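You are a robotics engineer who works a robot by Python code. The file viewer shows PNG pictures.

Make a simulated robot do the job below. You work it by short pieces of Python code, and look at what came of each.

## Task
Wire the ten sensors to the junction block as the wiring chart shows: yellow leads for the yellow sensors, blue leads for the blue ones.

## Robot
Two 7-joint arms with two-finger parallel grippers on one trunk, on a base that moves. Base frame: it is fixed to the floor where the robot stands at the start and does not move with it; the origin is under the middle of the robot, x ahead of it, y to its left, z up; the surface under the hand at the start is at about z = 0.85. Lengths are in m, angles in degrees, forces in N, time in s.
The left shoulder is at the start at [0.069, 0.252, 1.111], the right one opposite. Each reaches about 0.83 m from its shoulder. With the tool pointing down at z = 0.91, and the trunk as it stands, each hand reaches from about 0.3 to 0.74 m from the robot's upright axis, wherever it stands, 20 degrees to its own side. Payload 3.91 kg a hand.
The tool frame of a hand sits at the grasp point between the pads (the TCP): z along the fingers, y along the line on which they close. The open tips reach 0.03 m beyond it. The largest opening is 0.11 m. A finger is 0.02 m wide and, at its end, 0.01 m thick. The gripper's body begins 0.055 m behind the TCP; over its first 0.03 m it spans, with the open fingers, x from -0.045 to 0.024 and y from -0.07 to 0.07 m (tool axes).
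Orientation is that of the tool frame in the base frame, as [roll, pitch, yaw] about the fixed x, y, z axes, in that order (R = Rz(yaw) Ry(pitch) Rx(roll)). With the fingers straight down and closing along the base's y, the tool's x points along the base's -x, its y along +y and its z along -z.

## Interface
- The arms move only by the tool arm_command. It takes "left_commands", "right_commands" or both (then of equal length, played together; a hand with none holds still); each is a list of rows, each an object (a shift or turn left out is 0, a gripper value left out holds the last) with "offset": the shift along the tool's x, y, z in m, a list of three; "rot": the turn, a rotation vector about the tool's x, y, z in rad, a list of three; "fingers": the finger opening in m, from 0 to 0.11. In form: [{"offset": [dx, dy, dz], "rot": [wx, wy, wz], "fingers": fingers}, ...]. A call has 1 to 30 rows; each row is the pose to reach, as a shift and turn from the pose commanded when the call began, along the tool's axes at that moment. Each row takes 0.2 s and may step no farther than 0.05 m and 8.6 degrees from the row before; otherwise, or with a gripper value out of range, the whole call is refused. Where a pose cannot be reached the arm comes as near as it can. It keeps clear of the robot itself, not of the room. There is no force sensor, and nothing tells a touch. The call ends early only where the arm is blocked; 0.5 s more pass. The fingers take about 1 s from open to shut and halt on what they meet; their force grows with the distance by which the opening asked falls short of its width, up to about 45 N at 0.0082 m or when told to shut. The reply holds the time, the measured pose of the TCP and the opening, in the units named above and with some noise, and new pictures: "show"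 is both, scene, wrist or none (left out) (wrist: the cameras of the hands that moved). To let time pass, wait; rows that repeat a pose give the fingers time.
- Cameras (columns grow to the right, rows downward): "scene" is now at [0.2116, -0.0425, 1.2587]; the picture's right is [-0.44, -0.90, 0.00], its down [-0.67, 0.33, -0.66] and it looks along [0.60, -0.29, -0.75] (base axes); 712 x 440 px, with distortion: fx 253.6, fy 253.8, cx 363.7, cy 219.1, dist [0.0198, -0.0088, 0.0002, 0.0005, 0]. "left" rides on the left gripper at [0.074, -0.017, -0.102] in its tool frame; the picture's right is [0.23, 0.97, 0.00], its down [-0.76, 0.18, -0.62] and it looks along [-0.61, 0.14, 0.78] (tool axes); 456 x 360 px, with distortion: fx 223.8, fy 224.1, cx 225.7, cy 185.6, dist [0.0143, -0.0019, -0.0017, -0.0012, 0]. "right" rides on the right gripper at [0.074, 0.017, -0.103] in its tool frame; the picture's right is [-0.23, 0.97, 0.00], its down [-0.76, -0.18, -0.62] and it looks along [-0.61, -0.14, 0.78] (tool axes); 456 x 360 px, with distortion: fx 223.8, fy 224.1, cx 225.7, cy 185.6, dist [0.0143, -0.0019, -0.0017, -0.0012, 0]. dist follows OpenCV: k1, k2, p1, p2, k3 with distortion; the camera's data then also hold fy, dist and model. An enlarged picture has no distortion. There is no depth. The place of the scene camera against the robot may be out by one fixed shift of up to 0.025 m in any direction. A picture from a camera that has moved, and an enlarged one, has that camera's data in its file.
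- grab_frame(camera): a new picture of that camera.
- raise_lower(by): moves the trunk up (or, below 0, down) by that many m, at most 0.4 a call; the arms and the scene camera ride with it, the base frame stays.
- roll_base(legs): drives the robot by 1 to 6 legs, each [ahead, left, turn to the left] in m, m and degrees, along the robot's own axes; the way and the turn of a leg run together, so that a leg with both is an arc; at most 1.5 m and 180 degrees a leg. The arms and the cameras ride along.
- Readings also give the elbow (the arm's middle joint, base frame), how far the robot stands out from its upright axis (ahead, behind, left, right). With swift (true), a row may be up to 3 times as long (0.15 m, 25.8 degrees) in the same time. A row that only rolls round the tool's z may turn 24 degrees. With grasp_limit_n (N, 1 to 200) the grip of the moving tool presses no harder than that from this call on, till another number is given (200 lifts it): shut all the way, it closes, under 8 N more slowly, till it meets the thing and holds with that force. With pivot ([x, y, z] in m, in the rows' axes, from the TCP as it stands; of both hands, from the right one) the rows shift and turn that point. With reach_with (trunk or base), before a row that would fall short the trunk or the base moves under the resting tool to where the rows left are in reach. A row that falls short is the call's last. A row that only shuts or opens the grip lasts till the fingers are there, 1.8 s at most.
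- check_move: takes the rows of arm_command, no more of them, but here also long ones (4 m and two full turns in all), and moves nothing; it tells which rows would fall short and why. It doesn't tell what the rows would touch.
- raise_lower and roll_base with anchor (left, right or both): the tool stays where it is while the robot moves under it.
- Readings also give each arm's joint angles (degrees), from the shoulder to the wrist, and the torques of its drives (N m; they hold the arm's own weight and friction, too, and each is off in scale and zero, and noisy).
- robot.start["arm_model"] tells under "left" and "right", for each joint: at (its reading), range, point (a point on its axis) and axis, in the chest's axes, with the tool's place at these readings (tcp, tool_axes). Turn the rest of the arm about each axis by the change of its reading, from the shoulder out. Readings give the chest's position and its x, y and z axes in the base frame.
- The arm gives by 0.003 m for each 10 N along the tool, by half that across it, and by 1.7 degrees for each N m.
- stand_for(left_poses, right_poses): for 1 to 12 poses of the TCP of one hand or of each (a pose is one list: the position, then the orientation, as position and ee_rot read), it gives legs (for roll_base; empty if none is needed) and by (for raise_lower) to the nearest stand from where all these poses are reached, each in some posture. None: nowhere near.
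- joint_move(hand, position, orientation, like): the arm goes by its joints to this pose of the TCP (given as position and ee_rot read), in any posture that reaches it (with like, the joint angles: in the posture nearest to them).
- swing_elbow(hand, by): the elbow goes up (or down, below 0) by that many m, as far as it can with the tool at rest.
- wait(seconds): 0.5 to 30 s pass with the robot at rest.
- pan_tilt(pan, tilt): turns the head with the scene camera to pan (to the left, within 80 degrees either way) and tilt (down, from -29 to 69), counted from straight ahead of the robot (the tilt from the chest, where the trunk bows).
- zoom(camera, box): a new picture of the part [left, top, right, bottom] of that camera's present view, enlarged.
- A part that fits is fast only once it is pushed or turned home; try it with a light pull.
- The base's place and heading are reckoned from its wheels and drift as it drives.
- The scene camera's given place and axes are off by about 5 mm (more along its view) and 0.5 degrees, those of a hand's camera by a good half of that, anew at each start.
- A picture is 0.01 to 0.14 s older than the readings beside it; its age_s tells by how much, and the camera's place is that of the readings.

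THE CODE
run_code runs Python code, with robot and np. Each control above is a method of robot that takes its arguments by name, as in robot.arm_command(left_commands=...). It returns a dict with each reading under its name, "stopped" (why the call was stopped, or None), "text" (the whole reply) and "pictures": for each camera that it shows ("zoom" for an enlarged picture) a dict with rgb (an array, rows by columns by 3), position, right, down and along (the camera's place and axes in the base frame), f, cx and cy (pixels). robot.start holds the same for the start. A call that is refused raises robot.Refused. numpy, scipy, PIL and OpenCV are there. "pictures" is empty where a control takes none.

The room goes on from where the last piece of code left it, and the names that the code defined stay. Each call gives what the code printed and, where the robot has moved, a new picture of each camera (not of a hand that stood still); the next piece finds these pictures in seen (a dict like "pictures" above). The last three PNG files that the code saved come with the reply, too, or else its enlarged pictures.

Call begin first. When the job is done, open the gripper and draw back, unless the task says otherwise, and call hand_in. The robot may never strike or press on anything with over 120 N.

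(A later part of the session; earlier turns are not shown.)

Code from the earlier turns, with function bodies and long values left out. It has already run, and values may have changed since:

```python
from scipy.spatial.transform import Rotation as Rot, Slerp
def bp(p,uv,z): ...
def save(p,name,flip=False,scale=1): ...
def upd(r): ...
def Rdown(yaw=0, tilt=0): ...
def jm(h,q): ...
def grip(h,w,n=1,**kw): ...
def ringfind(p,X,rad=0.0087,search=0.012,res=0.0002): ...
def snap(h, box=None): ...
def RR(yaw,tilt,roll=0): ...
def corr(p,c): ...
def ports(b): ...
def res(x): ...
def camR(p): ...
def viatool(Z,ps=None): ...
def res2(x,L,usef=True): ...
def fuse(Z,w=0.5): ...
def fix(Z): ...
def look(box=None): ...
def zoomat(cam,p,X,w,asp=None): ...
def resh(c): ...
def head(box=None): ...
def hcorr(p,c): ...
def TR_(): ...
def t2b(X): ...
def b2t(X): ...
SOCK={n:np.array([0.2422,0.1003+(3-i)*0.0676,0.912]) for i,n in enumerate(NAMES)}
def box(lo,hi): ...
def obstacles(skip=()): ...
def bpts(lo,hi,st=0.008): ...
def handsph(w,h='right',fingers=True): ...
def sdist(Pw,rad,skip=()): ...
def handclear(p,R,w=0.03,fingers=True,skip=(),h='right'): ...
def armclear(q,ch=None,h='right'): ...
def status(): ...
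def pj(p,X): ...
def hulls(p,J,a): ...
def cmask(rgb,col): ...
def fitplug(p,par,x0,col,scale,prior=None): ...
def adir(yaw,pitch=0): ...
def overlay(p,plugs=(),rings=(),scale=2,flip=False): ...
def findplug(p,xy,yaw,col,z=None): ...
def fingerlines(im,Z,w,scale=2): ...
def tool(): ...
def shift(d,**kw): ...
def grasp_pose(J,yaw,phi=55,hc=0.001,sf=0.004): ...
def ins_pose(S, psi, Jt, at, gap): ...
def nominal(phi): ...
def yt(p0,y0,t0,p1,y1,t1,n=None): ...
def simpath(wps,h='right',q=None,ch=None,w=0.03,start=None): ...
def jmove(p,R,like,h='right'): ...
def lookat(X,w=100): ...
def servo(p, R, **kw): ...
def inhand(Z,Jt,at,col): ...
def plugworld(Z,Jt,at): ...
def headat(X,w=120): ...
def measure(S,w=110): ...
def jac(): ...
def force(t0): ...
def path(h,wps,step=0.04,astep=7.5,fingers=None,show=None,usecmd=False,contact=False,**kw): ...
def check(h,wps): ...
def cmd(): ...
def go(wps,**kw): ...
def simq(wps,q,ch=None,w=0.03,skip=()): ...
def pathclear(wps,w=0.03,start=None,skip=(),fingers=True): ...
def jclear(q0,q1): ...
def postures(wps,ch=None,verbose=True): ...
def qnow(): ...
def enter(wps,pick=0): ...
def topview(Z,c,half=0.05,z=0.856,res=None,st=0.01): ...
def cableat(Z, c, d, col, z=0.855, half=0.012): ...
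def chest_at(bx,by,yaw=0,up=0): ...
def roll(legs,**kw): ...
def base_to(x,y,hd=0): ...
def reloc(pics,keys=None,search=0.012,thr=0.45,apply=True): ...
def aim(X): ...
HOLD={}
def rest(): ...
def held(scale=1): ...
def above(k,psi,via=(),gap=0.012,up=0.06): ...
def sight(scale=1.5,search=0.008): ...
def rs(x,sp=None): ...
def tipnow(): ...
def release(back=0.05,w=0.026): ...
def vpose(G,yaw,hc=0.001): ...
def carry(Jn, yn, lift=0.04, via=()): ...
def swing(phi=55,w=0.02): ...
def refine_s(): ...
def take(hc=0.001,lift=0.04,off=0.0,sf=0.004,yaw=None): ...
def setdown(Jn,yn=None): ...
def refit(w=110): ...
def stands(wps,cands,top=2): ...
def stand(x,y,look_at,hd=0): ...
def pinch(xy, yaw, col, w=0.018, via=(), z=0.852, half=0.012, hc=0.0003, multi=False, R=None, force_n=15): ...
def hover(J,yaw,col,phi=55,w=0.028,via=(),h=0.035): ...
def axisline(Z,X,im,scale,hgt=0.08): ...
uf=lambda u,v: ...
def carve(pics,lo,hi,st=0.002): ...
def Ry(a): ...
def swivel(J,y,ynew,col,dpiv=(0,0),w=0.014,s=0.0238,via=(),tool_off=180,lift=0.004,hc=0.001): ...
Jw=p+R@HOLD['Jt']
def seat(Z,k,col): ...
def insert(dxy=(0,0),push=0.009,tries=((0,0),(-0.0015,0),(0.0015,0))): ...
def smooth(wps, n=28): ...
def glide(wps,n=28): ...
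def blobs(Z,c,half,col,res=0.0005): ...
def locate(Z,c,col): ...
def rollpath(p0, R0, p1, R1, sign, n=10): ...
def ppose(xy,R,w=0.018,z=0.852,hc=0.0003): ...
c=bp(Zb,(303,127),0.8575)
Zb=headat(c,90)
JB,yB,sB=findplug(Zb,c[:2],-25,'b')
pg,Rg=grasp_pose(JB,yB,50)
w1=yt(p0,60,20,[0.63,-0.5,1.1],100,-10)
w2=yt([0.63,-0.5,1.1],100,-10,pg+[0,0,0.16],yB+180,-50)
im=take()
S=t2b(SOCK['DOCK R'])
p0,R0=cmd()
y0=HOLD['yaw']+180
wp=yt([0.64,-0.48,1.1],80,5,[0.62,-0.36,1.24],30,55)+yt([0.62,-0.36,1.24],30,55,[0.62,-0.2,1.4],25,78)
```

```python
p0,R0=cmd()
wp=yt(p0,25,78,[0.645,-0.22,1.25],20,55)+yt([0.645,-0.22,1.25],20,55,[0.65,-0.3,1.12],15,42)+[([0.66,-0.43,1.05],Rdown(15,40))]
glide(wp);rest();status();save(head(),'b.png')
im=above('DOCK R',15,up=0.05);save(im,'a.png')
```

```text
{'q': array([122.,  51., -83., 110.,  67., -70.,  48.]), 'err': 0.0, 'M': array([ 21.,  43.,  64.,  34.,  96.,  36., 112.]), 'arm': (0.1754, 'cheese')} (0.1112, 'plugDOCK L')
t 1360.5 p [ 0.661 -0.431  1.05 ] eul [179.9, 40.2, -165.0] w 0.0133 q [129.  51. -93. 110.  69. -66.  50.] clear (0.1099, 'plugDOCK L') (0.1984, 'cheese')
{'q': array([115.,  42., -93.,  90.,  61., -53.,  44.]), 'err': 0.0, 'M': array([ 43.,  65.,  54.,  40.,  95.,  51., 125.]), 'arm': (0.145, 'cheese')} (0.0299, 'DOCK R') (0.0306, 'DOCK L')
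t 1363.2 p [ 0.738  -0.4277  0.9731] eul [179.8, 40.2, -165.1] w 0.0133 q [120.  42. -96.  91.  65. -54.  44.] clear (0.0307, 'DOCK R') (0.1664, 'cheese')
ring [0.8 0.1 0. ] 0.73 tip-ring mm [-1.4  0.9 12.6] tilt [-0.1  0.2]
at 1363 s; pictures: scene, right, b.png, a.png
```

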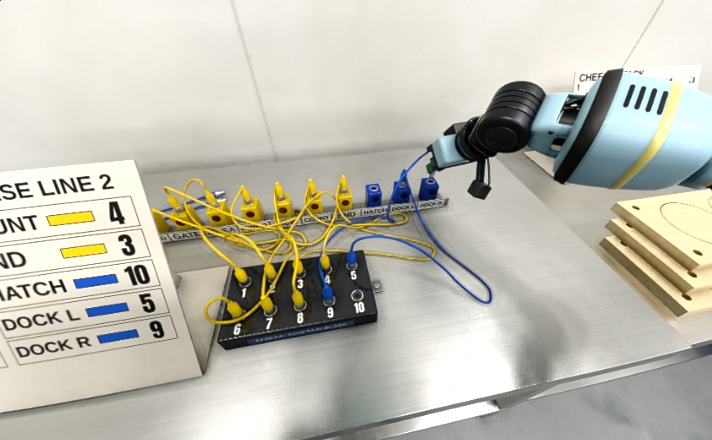

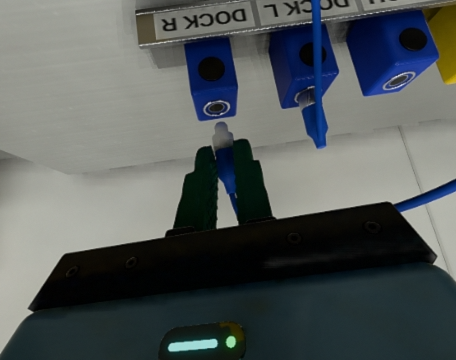

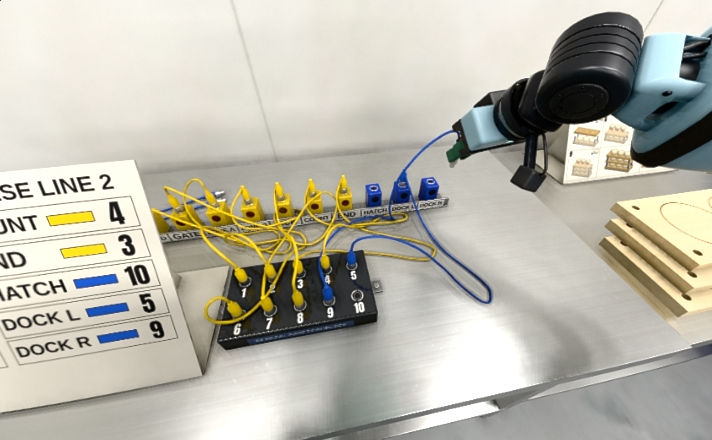

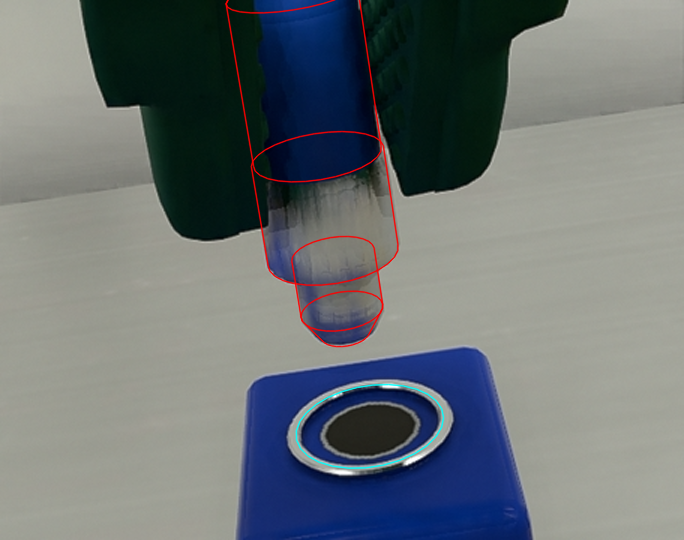

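```python
im=insert();save(im,'a.png')
if HOLD['ok']:
    im=release(w=0.024);save(np.ascontiguousarray(im),'b.png');shift([-0.02,-0.02,0.06],step=0.02);shift([0,0,0.07],step=0.02);status();save(headat([0.68,-0.32,0.9],200),'c.png')
```

```text
sightings [[-0.5, -0.2], [0.5, 0.9], [0.1, -0.2], [-0.1, -0.5]]
[('in', [0.7, 0.5, -4.1], [-1.3, -0.2, 5.9]), ('push', [-0.6, 0.3, -10.9], [-2.3, 0.7, 13.9]), ('pull', [-0.5, -0.1, -10.5], [-3.3, 0.6, -6.0]), ('again', [-0.3, 0.0, -10.6], [0.0, 1.0, 8.9])]
seated and fast: True
t 1379.0 p [ 0.6885 -0.4564  1.1171] eul [-179.7, 40.1, -164.6] w 0.0243 q [134.  50. -89.  99.  78. -69.  39.] clear (0.1436, 'plugDOCK R') (0.2193, 'cheese')
at 1379 s; pictures: scene, right, a.png, b.png, c.png
```

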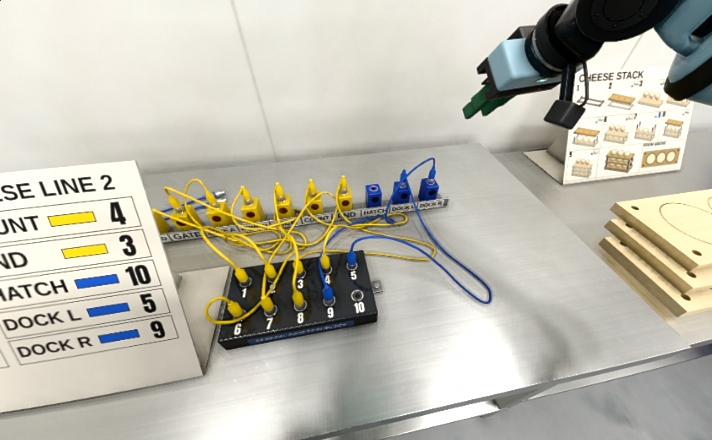

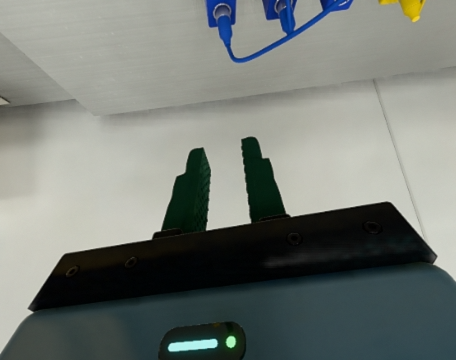

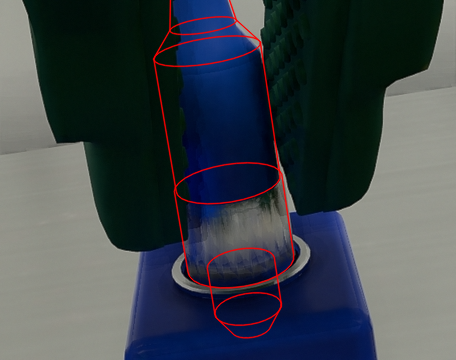

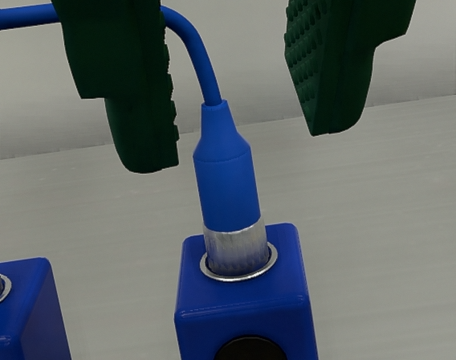

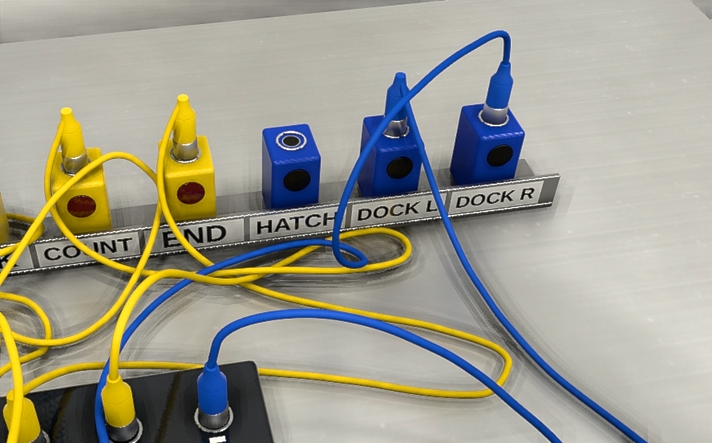

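```python
go([([0.66,-0.46,1.22],Rdown(15,45))])
base_to(0.19,0.07,0);aim([0.8,0.1,0.87]);status()
F=head();save(F,'a.png');Z=headat([0.8,0.16,0.855],260);save(Z,'b.png');save(topview(Z,(0.8,0.18),0.16,z=0.855,st=0.02),'c.png')
```

```text
base [0.1899, 0.0702, 1.0] [0.629, 0.295, 0.545, 0.558]
t 1385.3 p [ 0.7863 -0.162   1.2203] eul [-179.7, 45.1, -164.3] w 0.0243 q [144.  50. -85.  99.  84. -75.  38.] clear (0.1939, 'wall') (0.2147, 'table')
at 1385 s; pictures: scene, right, left, a.png, b.png, c.png
```

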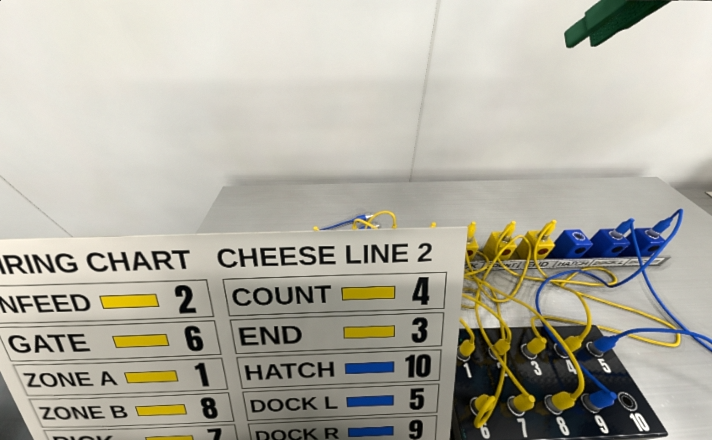

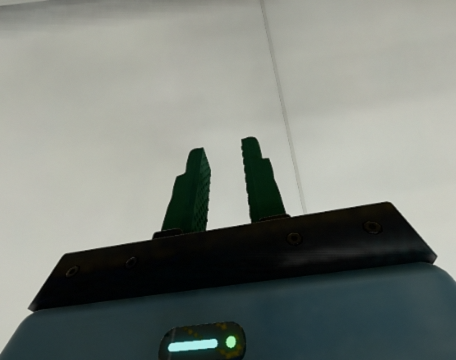

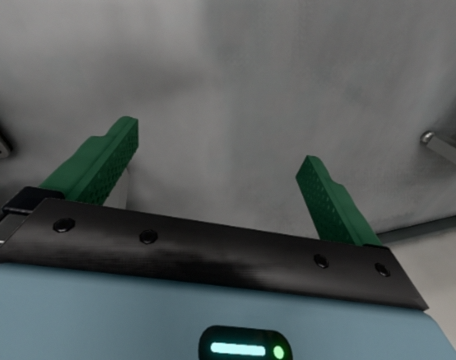

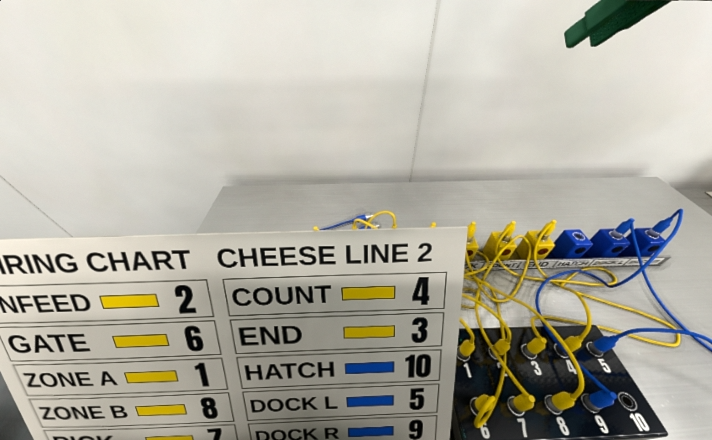

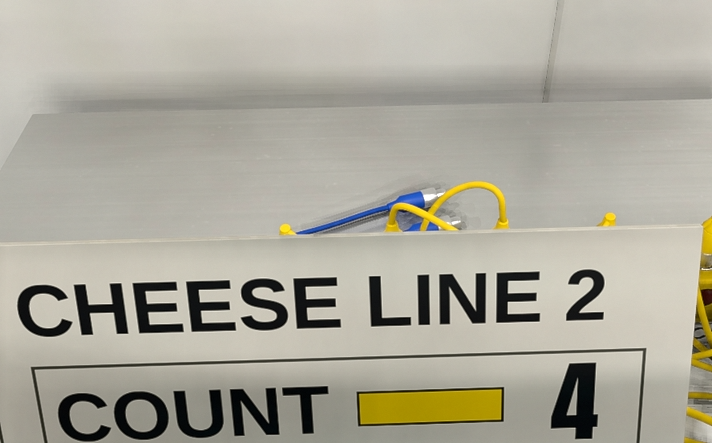

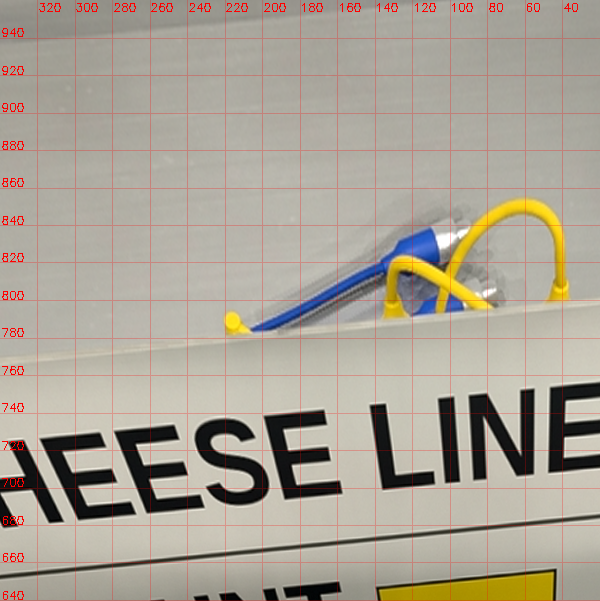

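```python
p0,R0=cmd()
J=np.array([0.829,0.103,0.8575]);yw=-69
R=Rdown(yw+180,0);P=ppose((J-0.008*adir(yw))[:2],R,w=0.026);print(P,handclear(P,R,0.026,skip=('table',)))
stands([(P+[0,0,0.12],R),(P,R)],[(0.19,0.07),(0.22,0.07)])
via=rollpath(p0,R0,P+[0,-0.03,0.17],Ry(-8)@R,0,n=6);print(simq(via,qnow()),pathclear(via,0.026),check('right',via))
```

```text
[0.8261 0.1105 0.8803] (0.0404, 'GATE')
(0.19, 0.07) [([126, -21, -88, 13, 92, -97, -77], [115, -17, -91, 22, 89, -86, -72], 0.0, [48, 6, 56, 20, 73, 22, 100], -0.0054, -29), ([127, -21, -92, 13, -84, 96, 103], [116, -17, -95, 22, -87, 86, 108], 0.0, [47, 6, 52, 20, 77, 23, 63], -0.0062, -30)]
(0.22, 0.07) [([130, -8, -96, 44, -77, 92, 120], [119, -7, -101, 46, -82, 82, 121], 0.0, [44, 16, 46, 44, 82, 26, 51], 0.051, 26), ([128, -7, -93, 44, 99, -94, -60], [117, -7, -97, 46, 94, -84, -59], 0.0, [45, 16, 50, 44, 66, 25, 113], 0.0523, 26)]
{'q': array([130.,  -2., -91.,  46.,  94., -92., -62.]), 'err': 0.0, 'M': array([ 28.,  21.,  56.,  44.,  70.,  23., 110.]), 'arm': (0.0795, 'chart')} (0.1048, 'wall') every row is in reach
at 1385 s; pictures: scene
```

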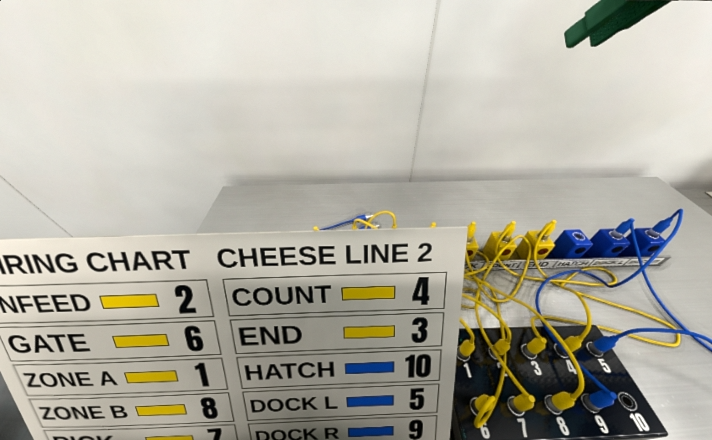

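```python
for t in (15,25,35):
    R=Rdown(yw+180,t);P=ppose((J-0.008*adir(yw))[:2],R,w=0.026);print(t,P,handclear(P,R,0.026,skip=('table',)))
    stands([(P+[0,0,0.12],R),(P,R)],[(0.19,0.07),(0.22,0.07)],top=2)
```

```text
15 [0.8289 0.1032 0.8819] (0.0497, 'ZONE A')
(0.19, 0.07) [([125, -11, -84, 24, 102, -94, -75], [113, -9, -87, 27, 98, -83, -76], 0.0, [49, 14, 60, 25, 63, 25, 96], 0.037, 21), ([126, -11, -89, 24, -72, 92, 105], [115, -9, -92, 27, -76, 82, 104], 0.0, [48, 14, 55, 25, 88, 27, 66], 0.036, 20)]
(0.22, 0.07) [([127, -1, -91, 47, -70, 88, 117], [116, 0, -95, 48, -75, 78, 115], 0.0, [47, 23, 52, 46, 89, 31, 55], 0.0591, 33), ([124, -1, -86, 47, 105, -90, -62], [114, 0, -90, 48, 99, -80, -64], 0.0, [49, 23, 57, 46, 61, 28, 108], 0.0546, 33)]
25 [0.8307 0.0986 0.8817] (0.0523, 'ZONE A')
(0.19, 0.07) [([124, -7, -86, 25, -66, 91, 102], [113, -7, -89, 25, -69, 81, 98], 0.0, [50, 16, 58, 23, 95, 28, 70], 0.0453, 26), ([122, -7, -79, 25, 106, -92, -77], [111, -7, -81, 25, 103, -83, -81], 0.0, [52, 16, 66, 23, 59, 26, 91], 0.0429, 26)]
(0.22, 0.07) [([124, 3, -88, 48, -65, 85, 114], [114, 3, -92, 48, -69, 76, 110], 0.0, [49, 26, 55, 46, 95, 33, 59], 0.0472, 35), ([121, 3, -80, 48, 108, -88, -65], [110, 3, -84, 48, 103, -79, -69], 0.0, [53, 26, 63, 46, 58, 30, 103], 0.039, 34)]
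35 [0.8323 0.0944 0.8806] (0.0539, 'ZONE A')
(0.19, 0.07) [([122, -4, -84, 24, -60, 90, 99], [111, -7, -86, 18, -62, 83, 90], 0.0, [52, 16, 61, 16, 102, 29, 74], 0.0343, 20), ([119, -5, -73, 24, 110, -92, -80], [109, -7, -75, 18, 107, -85, -89], 0.0, [54, 16, 72, 16, 55, 26, 83], 0.0321, 18)]
(0.22, 0.07) [([121, 6, -85, 48, -60, 83, 110], [111, 5, -88, 46, -63, 75, 103], 0.0, [53, 28, 59, 44, 101, 35, 63], 0.0314, 29), ([117, 5, -75, 48, 111, -87, -68], [106, 5, -77, 46, 107, -79, -75], 0.0, [57, 28, 70, 44, 55, 31, 97], 0.0212, 14)]
at 1385 s; pictures: none, as the robot has not moved
```

```python
base_to(0.22,0.07,0);status();p0,R0=cmd()
R=Rdown(yw+180,15);P=ppose((J-0.008*adir(yw))[:2],R,w=0.026)
via=rollpath(p0,R0,P+[0,-0.04,0.17],Ry(-6)@R,0,n=6);print(simq(via,qnow()),pathclear(via,0.026))
go(via,fingers=0.05);rest();status()
wp=[(P+[0,0,0.08],R)];print(simq(wp+[(P,R)],qnow()));go(wp);rest();status()
Z=lookat(J,170);JA,yA,sA=findplug(Z,J[:2],yw,'b');print(JA,yA,sA);save(overlay(Z,[(JA,adir(yA))],scale=1.5),'a.png');save(head(),'b.png')
```

```text
base [0.2188, 0.07, 1.3] [0.628, 0.295, 0.545, 0.558]
t 1386.8 p [ 0.8173 -0.1622  1.2196] eul [-179.7, 45.1, -164.3] w 0.0243 q [144.  50. -85.  99.  84. -75.  38.] clear (0.1631, 'wall') (0.2012, 'plug9')
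{'q': array([126.,   9., -84.,  59., 102., -89., -60.]), 'err': 0.0, 'M': array([ 28.,  32.,  62.,  46.,  62.,  26., 112.]), 'arm': (0.1169, 'wall')} (0.0972, 'wall')
t 1391.3 p [0.8286 0.0643 1.0507] eul [-174.4, 12.8, -67.8] w 0.0501 q [128.  10. -86.  59. 104. -88. -60.] clear (0.0974, 'wall') (0.1165, 'wall')
{'q': array([112.,   1., -90.,  47., 100., -79., -65.]), 'err': 0.0, 'M': array([ 45.,  24.,  57.,  45.,  60.,  28., 107.]), 'arm': (0.0571, 'plugZONE B')}
t 1392.9 p [0.8283 0.1028 0.9626] eul [179.9, 14.8, -69.0] w 0.0501 q [120.   1. -90.  49. 105. -85. -63.] clear (0.0661, 'GATE') (0.0893, 'chart')
[0.8268 0.1081 0.8575] -67.22753601590532 0.34
at 1393 s; pictures: scene, right, left, a.png, b.png
```

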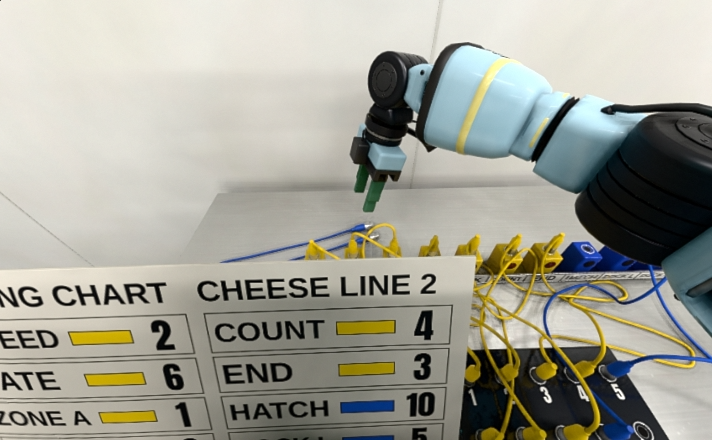

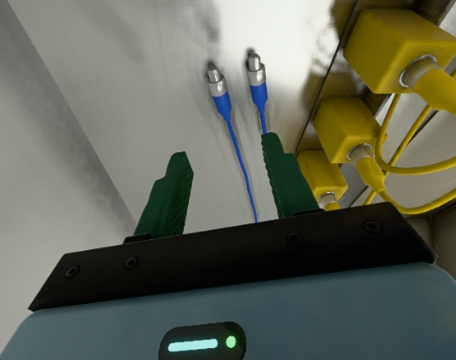

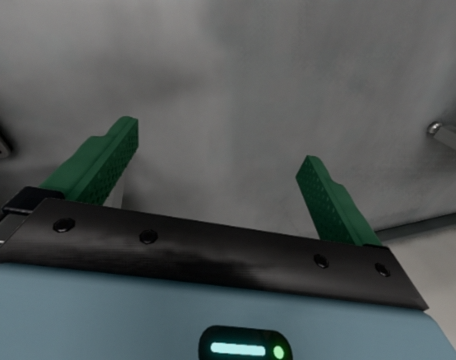

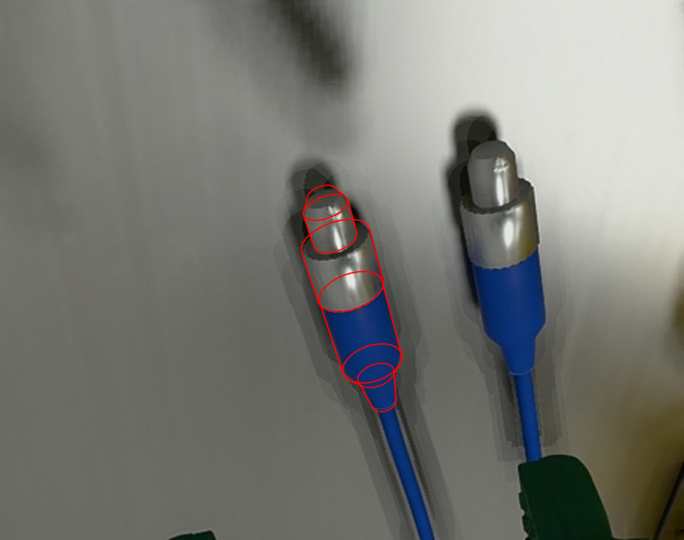

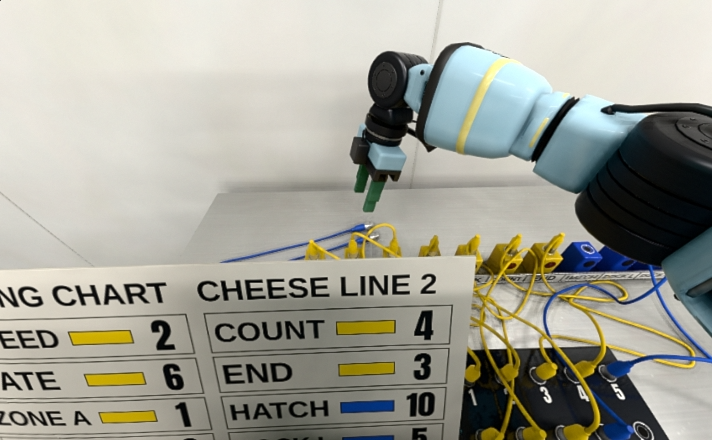

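```python
R=Rdown(yA+180,15);P=ppose((JA-0.006*adir(yA))[:2],R,w=0.024,hc=0.0015)
grip('right',0.024);servo(P+[0,0,0.035],R);rest()
Z=lookat(JA,130);JA,yA,sA=findplug(Z,JA[:2],yA,'b');print(JA,yA,sA);save(overlay(Z,[(JA,adir(yA))],scale=1.5),'a.png')
R=Rdown(yA+180,15);P=ppose((JA-0.006*adir(yA))[:2],R,w=0.024,hc=0.0015)
servo(P+[0,0,0.03],R);servo(P,R,step=0.012);status()
r=grip('right',0.0,grasp_limit_n=30);print(r['right_grip_width'])
pf,Rf=tool();HOLD['Jt']=Rf.T@(JA-pf);HOLD['at']=Rf.T@adir(yA)
shift([0.005,-0.02,0.025],step=0.015);rest();status()
```

```text
[0.8271 0.1069 0.8575] -67.14749900174483 0.34
t 1396.6 p [0.8255 0.1059 0.883 ] eul [179.9, 14.9, -67.2] w 0.0241 q [112.   0. -91.  47. 100. -79. -67.] clear (0.0014, 'table') (0.0579, 'plugZONE B')
0.0135
t 1399.1 p [0.8325 0.0862 0.9072] eul [179.9, 14.9, -67.1] w 0.0135 q [114.   3. -89.  49. 100. -82. -67.] clear (0.0256, 'table') (0.0765, 'plugPICK')
at 1399 s; pictures: scene, right, a.png
```

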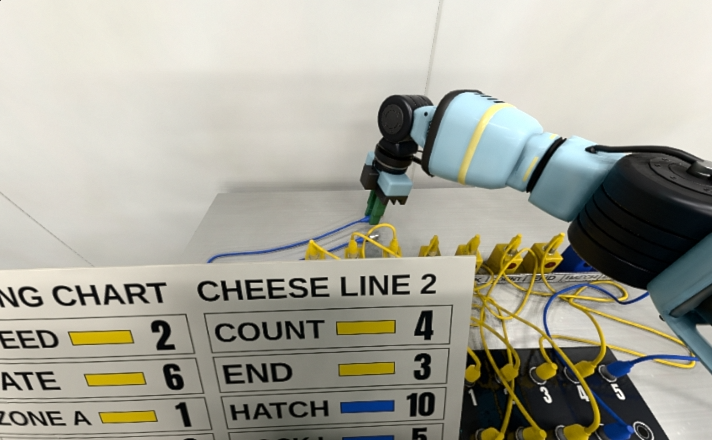

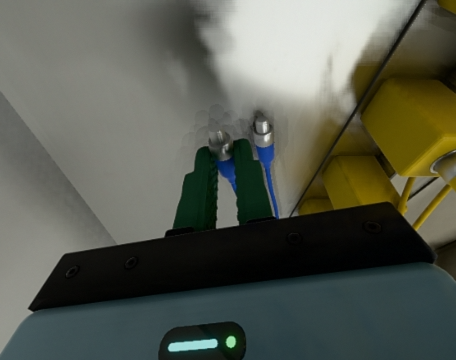

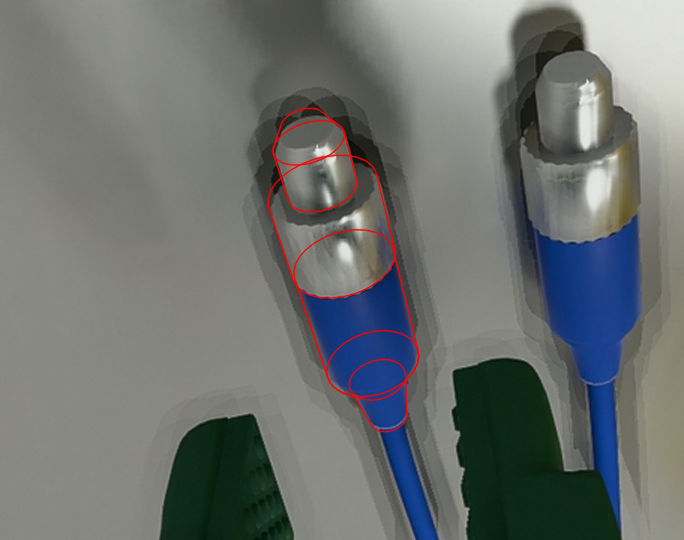

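```python
wp=[([0.85,0.02,0.95],Rdown(110,14)),([0.865,-0.1,0.97],Ry(-5)@Rdown(105,10)),([0.87,-0.2,0.97],Ry(-8)@Rdown(100,6))]
glide(wp);rest();status()
base_to(0.21,-0.08,0);aim([0.8,-0.05,0.87]);status()
save(headat([0.8,0.05,0.86],330),'a.png')
```

```text
{'q': array([121.,  38., -90.,  68.,  93., -84., -69.]), 'err': 0.0, 'M': array([ 49.,  29.,  57.,  49.,  63.,  29., 103.]), 'arm': (0.0827, 'wall')} (0.034, 'table')
t 1405.5 p [ 0.8706 -0.1999  0.9687] eul [-172.2, 4.8, -79.3] w 0.0135 q [123.  38. -94.  68.  96. -82. -69.] clear (0.0831, 'plugEND') (0.1205, 'wall')
base [0.2054, -0.0799, -0.4] [0.701, 0.295, 0.545, 0.5]
t 1409.6 p [ 0.8542 -0.3651  0.9708] eul [-172.2, 4.8, -80.5] w 0.0135 q [123.  38. -94.  68.  96. -82. -69.] clear (0.0655, 'plugDOCK R') (0.1352, 'plugDOCK R')
at 1410 s; pictures: scene, right, left, a.png
```

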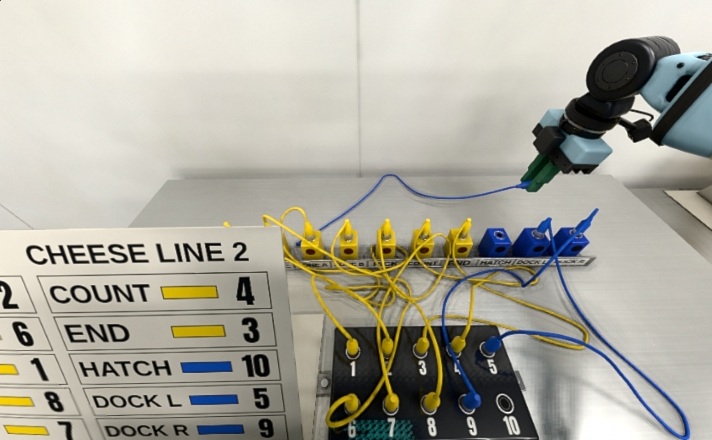

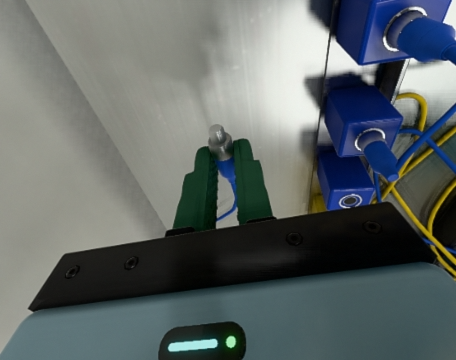

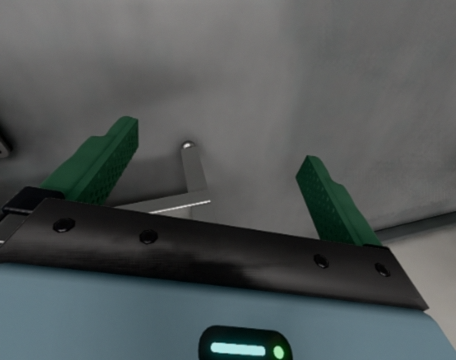

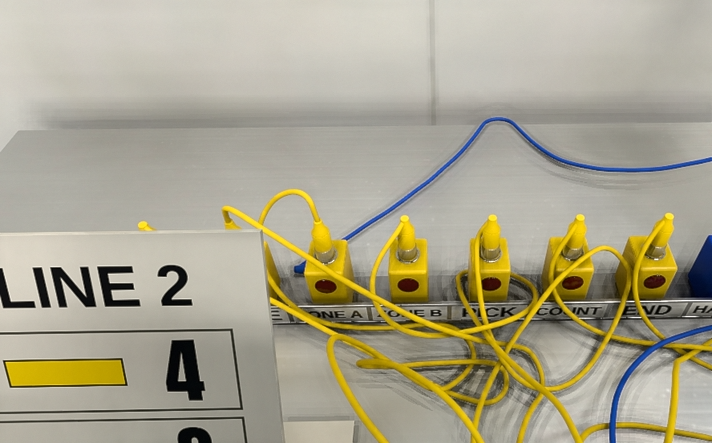

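```python
p0,R0=cmd()
glide([([0.885,-0.42,1.0],Ry(-14)@Rdown(90,0)),([0.89,-0.47,1.03],Ry(-20)@Rdown(80,0))],n=14);rest();status()
save(headat([0.8,-0.02,0.86],300),'a.png')
```

```text
{'q': array([127.,  44., -92.,  63.,  88., -78., -60.]), 'err': 0.0, 'M': array([ 43.,  61.,  52.,  61.,  71.,  34., 105.]), 'arm': (0.1468, 'plugDOCK R')} (0.0715, 'plugDOCK R')
t 1413.3 p [ 0.8888 -0.4694  1.0304] eul [-160.4, 3.6, -99.5] w 0.0135 q [128.  44. -94.  64.  89. -78. -60.] clear (0.1115, 'wall') (0.1689, 'wall')
at 1413 s; pictures: scene, right, a.png
```

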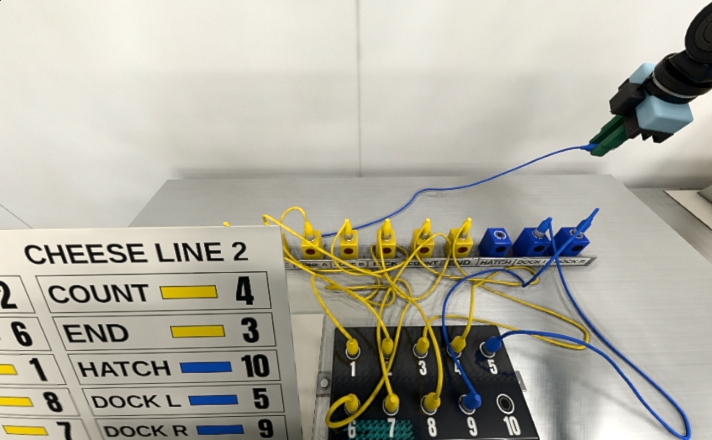

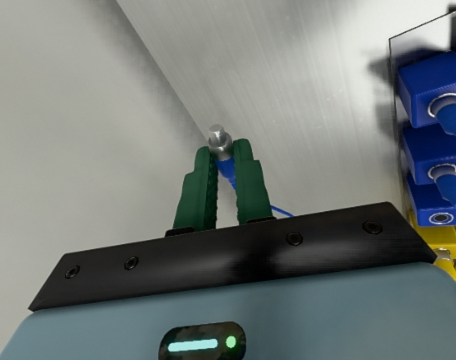

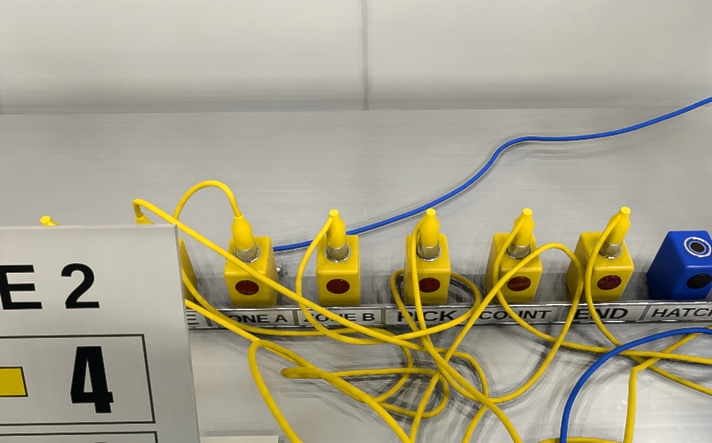

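```python
wp=[([0.88,-0.39,1.17],Ry(-38)@Rdown(90,0)),([0.865,-0.23,1.33],Ry(-60)@Rdown(100,0)),([0.85,-0.10,1.42],Ry(-75)@Rdown(110,0))]
glide(wp);rest();status()
aim([0.8,-0.05,1.0]);save(head(),'b.png');save(headat([0.8,0.0,0.9],300),'a.png')
```

```text
{'q': array([151.,   6., -77.,  65.,  50., -79., -52.]), 'err': 0.0, 'M': array([ 19.,  29.,  54.,  62.,  77.,  34., 114.]), 'arm': (0.18, 'wall')} (0.1134, 'wall')
t 1419.9 p [ 0.852  -0.0996  1.4197] eul [-106.1, -19.0, -84.7] w 0.0135 q [157.   7. -86.  64.  58. -74. -49.] clear (0.1204, 'wall') (0.2144, 'table')
at 1422 s; pictures: scene, right, b.png, a.png
```

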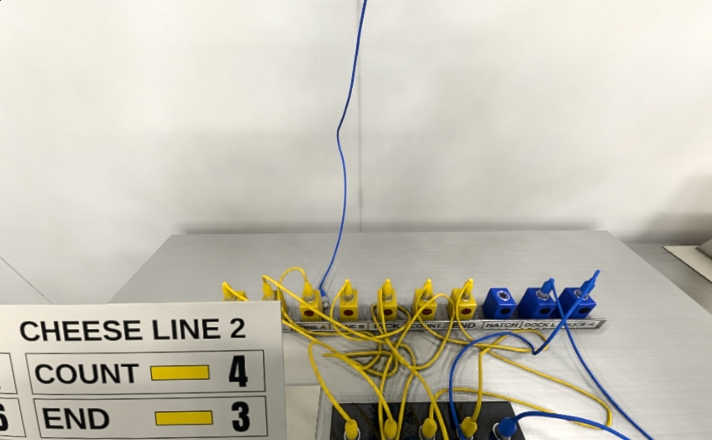

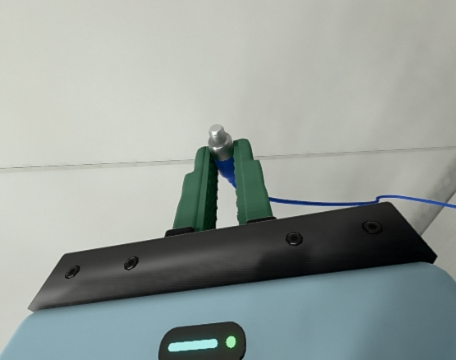

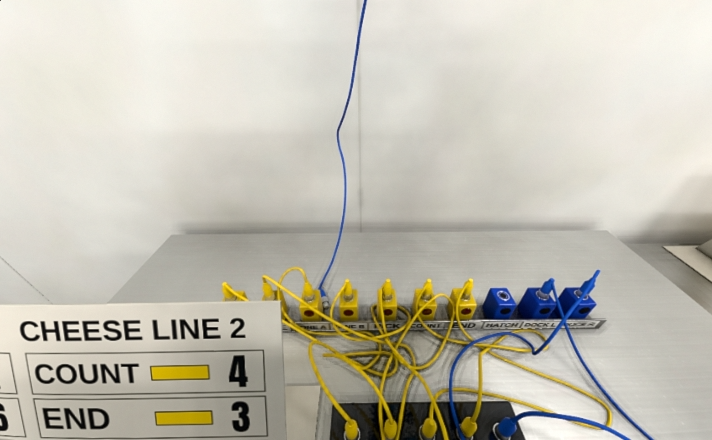

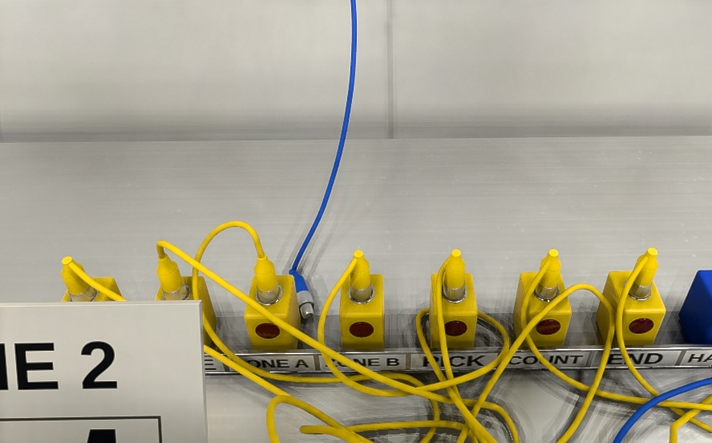

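```python
wp=[([0.85,-0.07,1.49],Rdown(0,0)*0+Ry(-82)@Rdown(110,0)),([0.85,-0.09,1.57],Ry(-90)@Rdown(110,0))]
print(simq(wp,qnow()),check('right',wp));go(wp,step=0.012);rest();upd(robot.wait(seconds=2));status()
save(head(),'b.png');save(headat([0.8,0.0,0.9],300),'a.png')
```

```text
{'q': array([163., -11., -72.,  25.,  46., -61., -69.]), 'err': 0.0, 'M': array([  7.,  12.,  64.,  23., 110.,  42., 103.]), 'arm': (0.2144, 'table')} right hand would fall short: row 2 (row 2: the arm would meet the robot's body; short by 0.016 m and 1.0 degrees; the last pose is in reach with the trunk moved by 0.1 m; with reach_with the robot looks for a place from which the rows are in reach)
Traceback (most recent call last):
  File "code189", line 2, in <module>
    print(simq(wp,qnow()),check('right',wp));go(wp,step=0.012);rest();upd(robot.wait(seconds=2));status()
                                             ~~^^^^^^^^^^^^^^^
  File "code38", line 13, in go
    if not t.startswith('every row'): raise RuntimeError(t)
                                      ^^^^^^^^^^^^^^^^^^^^^
RuntimeError: right hand would fall short: row 2 (row 2: the arm would meet the robot's body; short by 0.016 m and 1.0 degrees; the last pose is in reach with the trunk moved by 0.1 m; with reach_with the robot looks for a place from which the rows are in reach)
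at 1422 s; pictures: scene
```

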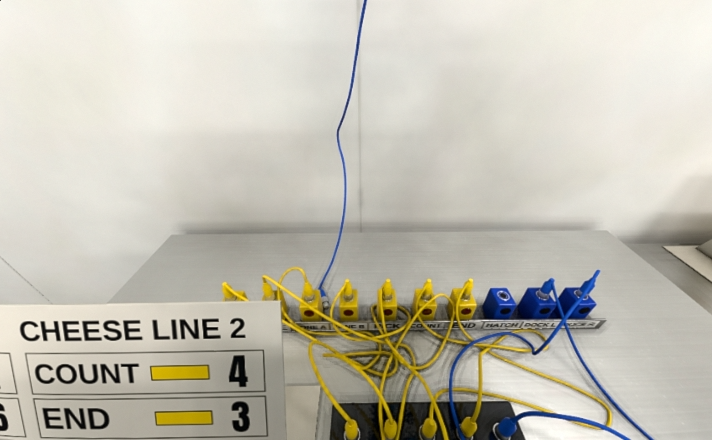

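```python
wp=[([0.85,-0.11,1.49],Ry(-82)@Rdown(110,0)),([0.85,-0.17,1.535],Ry(-88)@Rdown(110,0)),([0.85,-0.25,1.55],Ry(-90)@Rdown(110,0))]
print(simq(wp,qnow()),check('right',wp));go(wp[:2],step=0.012);rest();upd(robot.wait(seconds=1.5));status()
save(head(),'b.png');save(headat([0.8,-0.08,0.9],300),'a.png')
```

```text
{'q': array([153.,  19., -65.,  62.,  43., -69., -70.]), 'err': 0.0, 'M': array([ 12.,  27.,  64.,  53., 110.,  41., 102.]), 'arm': (0.2144, 'table')} every row is in reach
t 1426.7 p [ 0.8511 -0.1688  1.5336] eul [-92.2, -20.1, -89.1] w 0.0134 q [158.  10. -77.  56.  48. -68. -61.] clear (0.13, 'wall') (0.2139, 'table')
at 1427 s; pictures: scene, right, b.png, a.png
```

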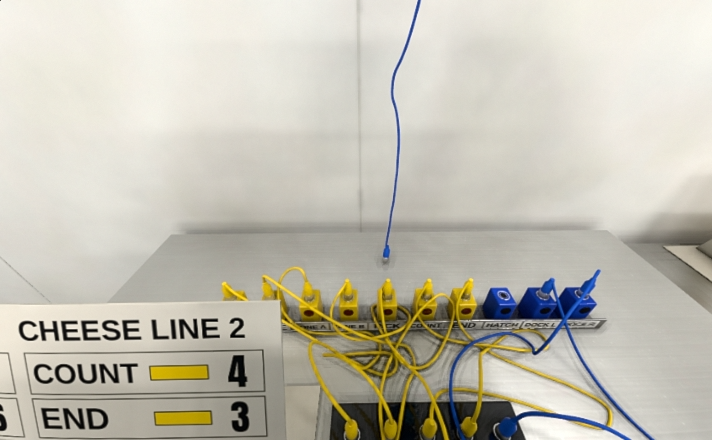

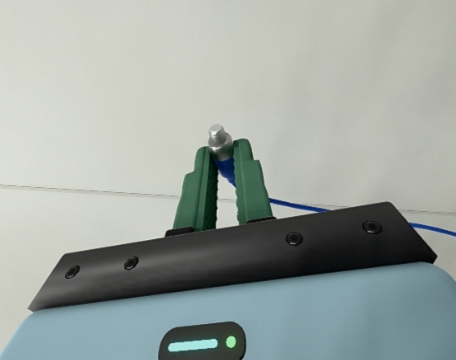

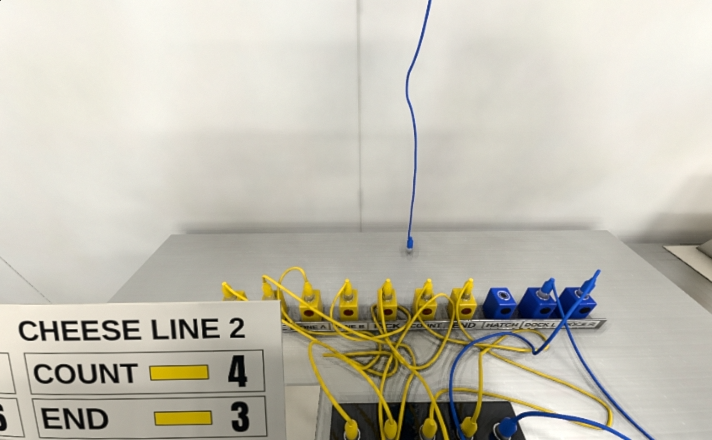

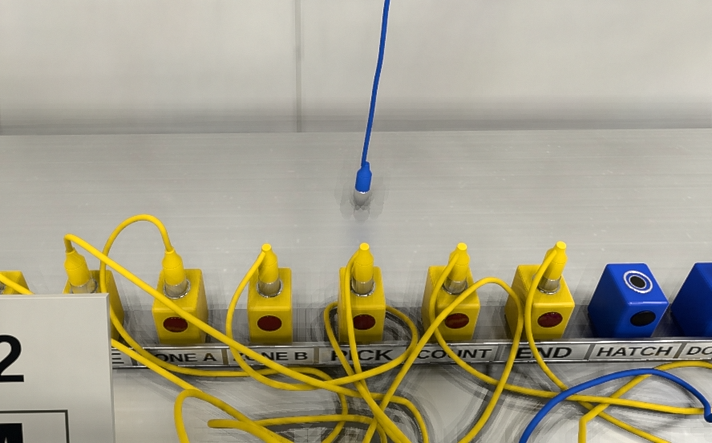

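```python
wp=[([0.86,-0.35,1.525],Ry(-85)@Rdown(110,0)),([0.87,-0.58,1.52],Rot.from_euler('z',-10,degrees=True).as_matrix()@Ry(-80)@Rdown(120,0))]
print(simq(wp,qnow()),check('right',wp));go(wp,step=0.014);rest();upd(robot.wait(seconds=1.5));status()
base_to(0.05,-0.10,0);aim([0.7,-0.5,0.95]);upd(robot.wait(seconds=2));status();save(head(),'a.png')
```

```text
{'q': array([ 154.,   32.,  -54.,   31.,   52.,  -64., -120.]), 'err': 0.0, 'M': array([ 13.,  38.,  73.,  29., 112.,  46.,  52.]), 'arm': (0.2139, 'table')} every row is in reach
t 1437.4 p [ 0.8708 -0.5783  1.5191] eul [-101.5, -29.4, -94.5] w 0.0134 q [ 158.   34.  -70.   32.   65.  -60. -117.] clear (0.1484, 'wall') (0.2142, 'table')
base [0.0515, -0.1007, -0.0] [0.7, 0.294, 0.545, 0.573]
t 1443.6 p [ 0.7153 -0.6022  1.518 ] eul [-101.5, -29.4, -94.5] w 0.0134 q [ 158.   34.  -70.   32.   65.  -60. -117.] clear (0.3055, 'wall') (0.2872, 'table')
at 1444 s; pictures: scene, right, left, a.png
```

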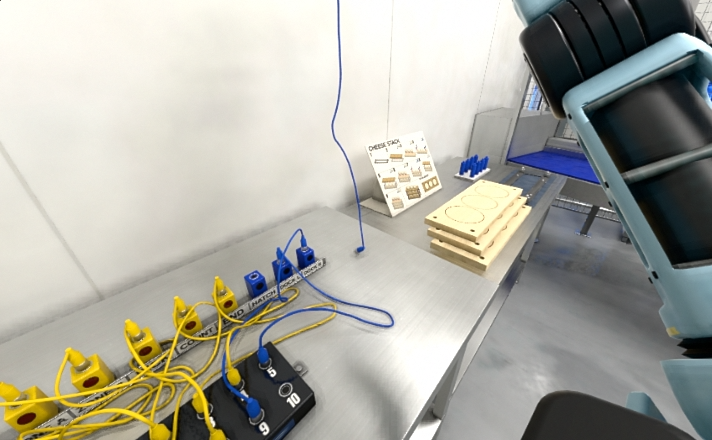

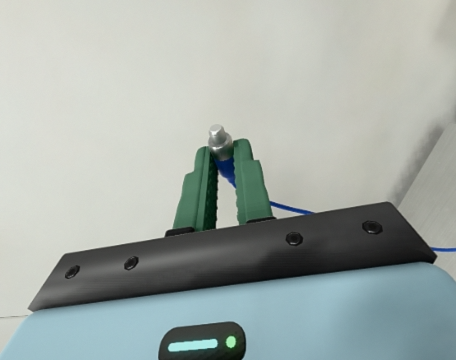

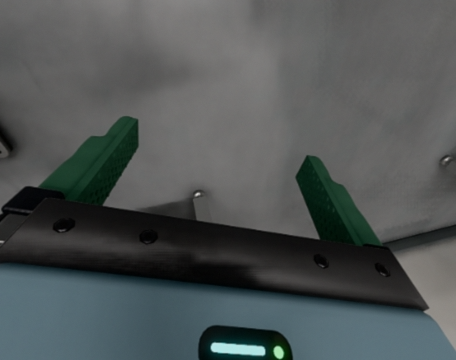

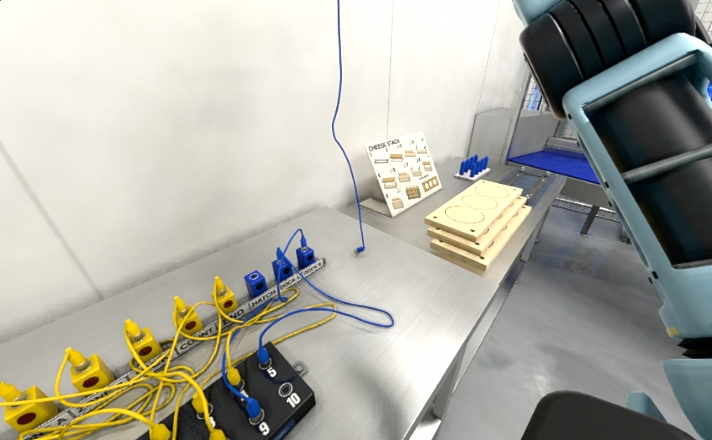

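```python
Rz_=lambda a:Rot.from_euler('z',a,degrees=True).as_matrix()
wp=[([0.60,-0.605,1.50],Rz_(-15)@Ry(-75)@Rdown(130,0)),([0.52,-0.59,1.38],Rz_(-15)@Ry(-58)@Rdown(140,0)),([0.46,-0.57,1.2],Rz_(-15)@Ry(-35)@Rdown(150,0)),([0.47,-0.54,1.06],Ry(-15)@Rdown(145,0)),([0.55,-0.51,0.97],Rdown(150,8)),([0.62,-0.50,0.92],Rdown(155,15))]
print(simq(wp,qnow()),check('right',wp))
glide(wp,n=30);rest();status();aim([0.6,-0.5,0.87]);save(head(),'a.png')
```

```text
{'q': array([ 115.,   47.,  -89.,   64.,   99.,  -99., -138.]), 'err': 0.0, 'M': array([12., 61., 58., 24., 65.,  9., 34.]), 'arm': (0.1443, 'plugDOCK R')} every row is in reach
{'q': array([ 115.,   47.,  -89.,   64.,   99.,  -99., -138.]), 'err': 0.0, 'M': array([12., 61., 58., 24., 65.,  9., 34.]), 'arm': (0.1443, 'plugDOCK R')} (0.0384, 'table')
t 1455.7 p [ 0.6195 -0.4996  0.92  ] eul [179.8, 15.0, -25.2] w 0.0135 q [ 114.   48.  -87.   64.   97. -100. -137.] clear (0.0384, 'table') (0.144, 'plugDOCK R')
at 1457 s; pictures: scene, right, a.png
```

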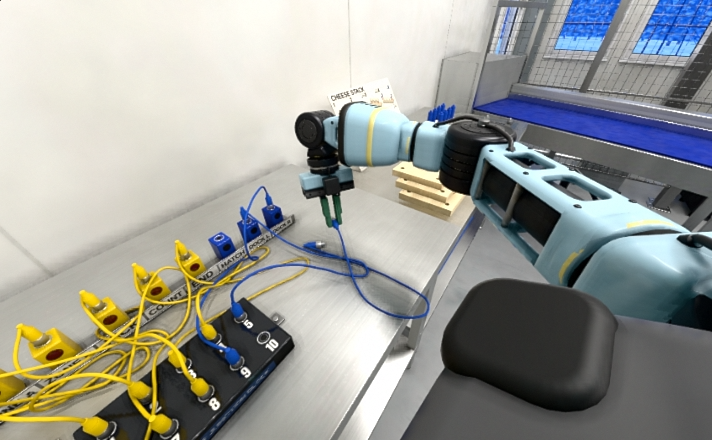

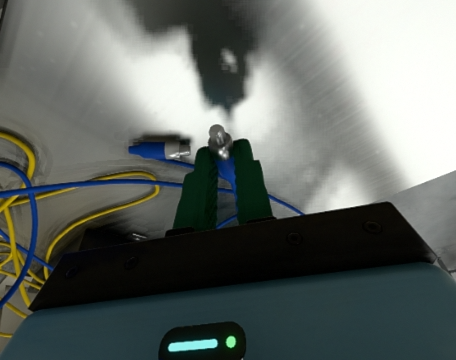

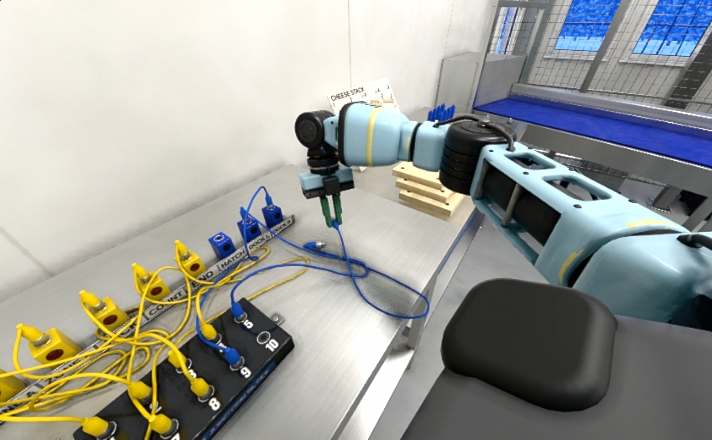

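```python
go([([0.68,-0.575,0.925],Rdown(158,5))],step=0.02);rest()
p,R=cmd();a=R@HOLD['at'];print(a)
Rn=Rdown(158,15);print(check('right',[([0.68,-0.575,0.885],Rn)]))
go([([0.675,-0.572,0.915],Rn)]);rest()
Jw=tool()[0]+tool()[1]@HOLD['Jt'];setdown(Jw[:2]);grip('right',0.026,grasp_limit_n=200);shift([-0.01,0.005,0.05],step=0.02)
go([([0.60,-0.55,1.02],Rdown(158,-10))]);rest();status()
Z=headat([0.56,-0.5,0.857],260);save(Z,'a.png');save(topview(Z,(0.56,-0.5),0.22,z=0.856,st=0.02),'b.png')
```

```text
[ 0.9132 -0.3696  0.1718]
right hand would fall short: row 1 (row 1: joint 7 at its end (1 is at the shoulder); short by 0.015 m and 4.0 degrees; the last pose is in reach with the trunk moved by -0.1 m; with reach_with the robot looks for a place from which the rows are in reach)
off by [0.0002 0.0006 0.0022] 2.2 | ["right joints allow a turn about the tool's z of: [350.0, 0.0]"]
Traceback (most recent call last):
  File "code193", line 5, in <module>
    Jw=tool()[0]+tool()[1]@HOLD['Jt'];setdown(Jw[:2]);grip('right',0.026,grasp_limit_n=200);shift([-0.01,0.005,0.05],step=0.02)
                                      ~~~~~~~^^^^^^^^
  File "code63", line 5, in setdown
    go([(np.r_[(tgt+err)[:2],p[2]],R),(tgt+err+[0,0,0.012],R)],step=0.02);servo(tgt,R,step=0.006)
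    ~~^^^^^^^^^^^^^^^^^^^^^^^^^^^^^^^^^^^^^^^^^^^^^^^^^^^^^^^^^^^^^^^^^^^
  File "code38", line 13, in go
    if not t.startswith('every row'): raise RuntimeError(t)
                                      ^^^^^^^^^^^^^^^^^^^^^
RuntimeError: right hand would fall short: row 2 (row 2: joint 7 at its end (1 is at the shoulder); short by 0.011 m and 0.0 degrees; the last pose is in reach with the trunk moved by -0.05 m; with reach_with the robot looks for a place from which the rows are in reach)
at 1461 s; pictures: scene, right
```

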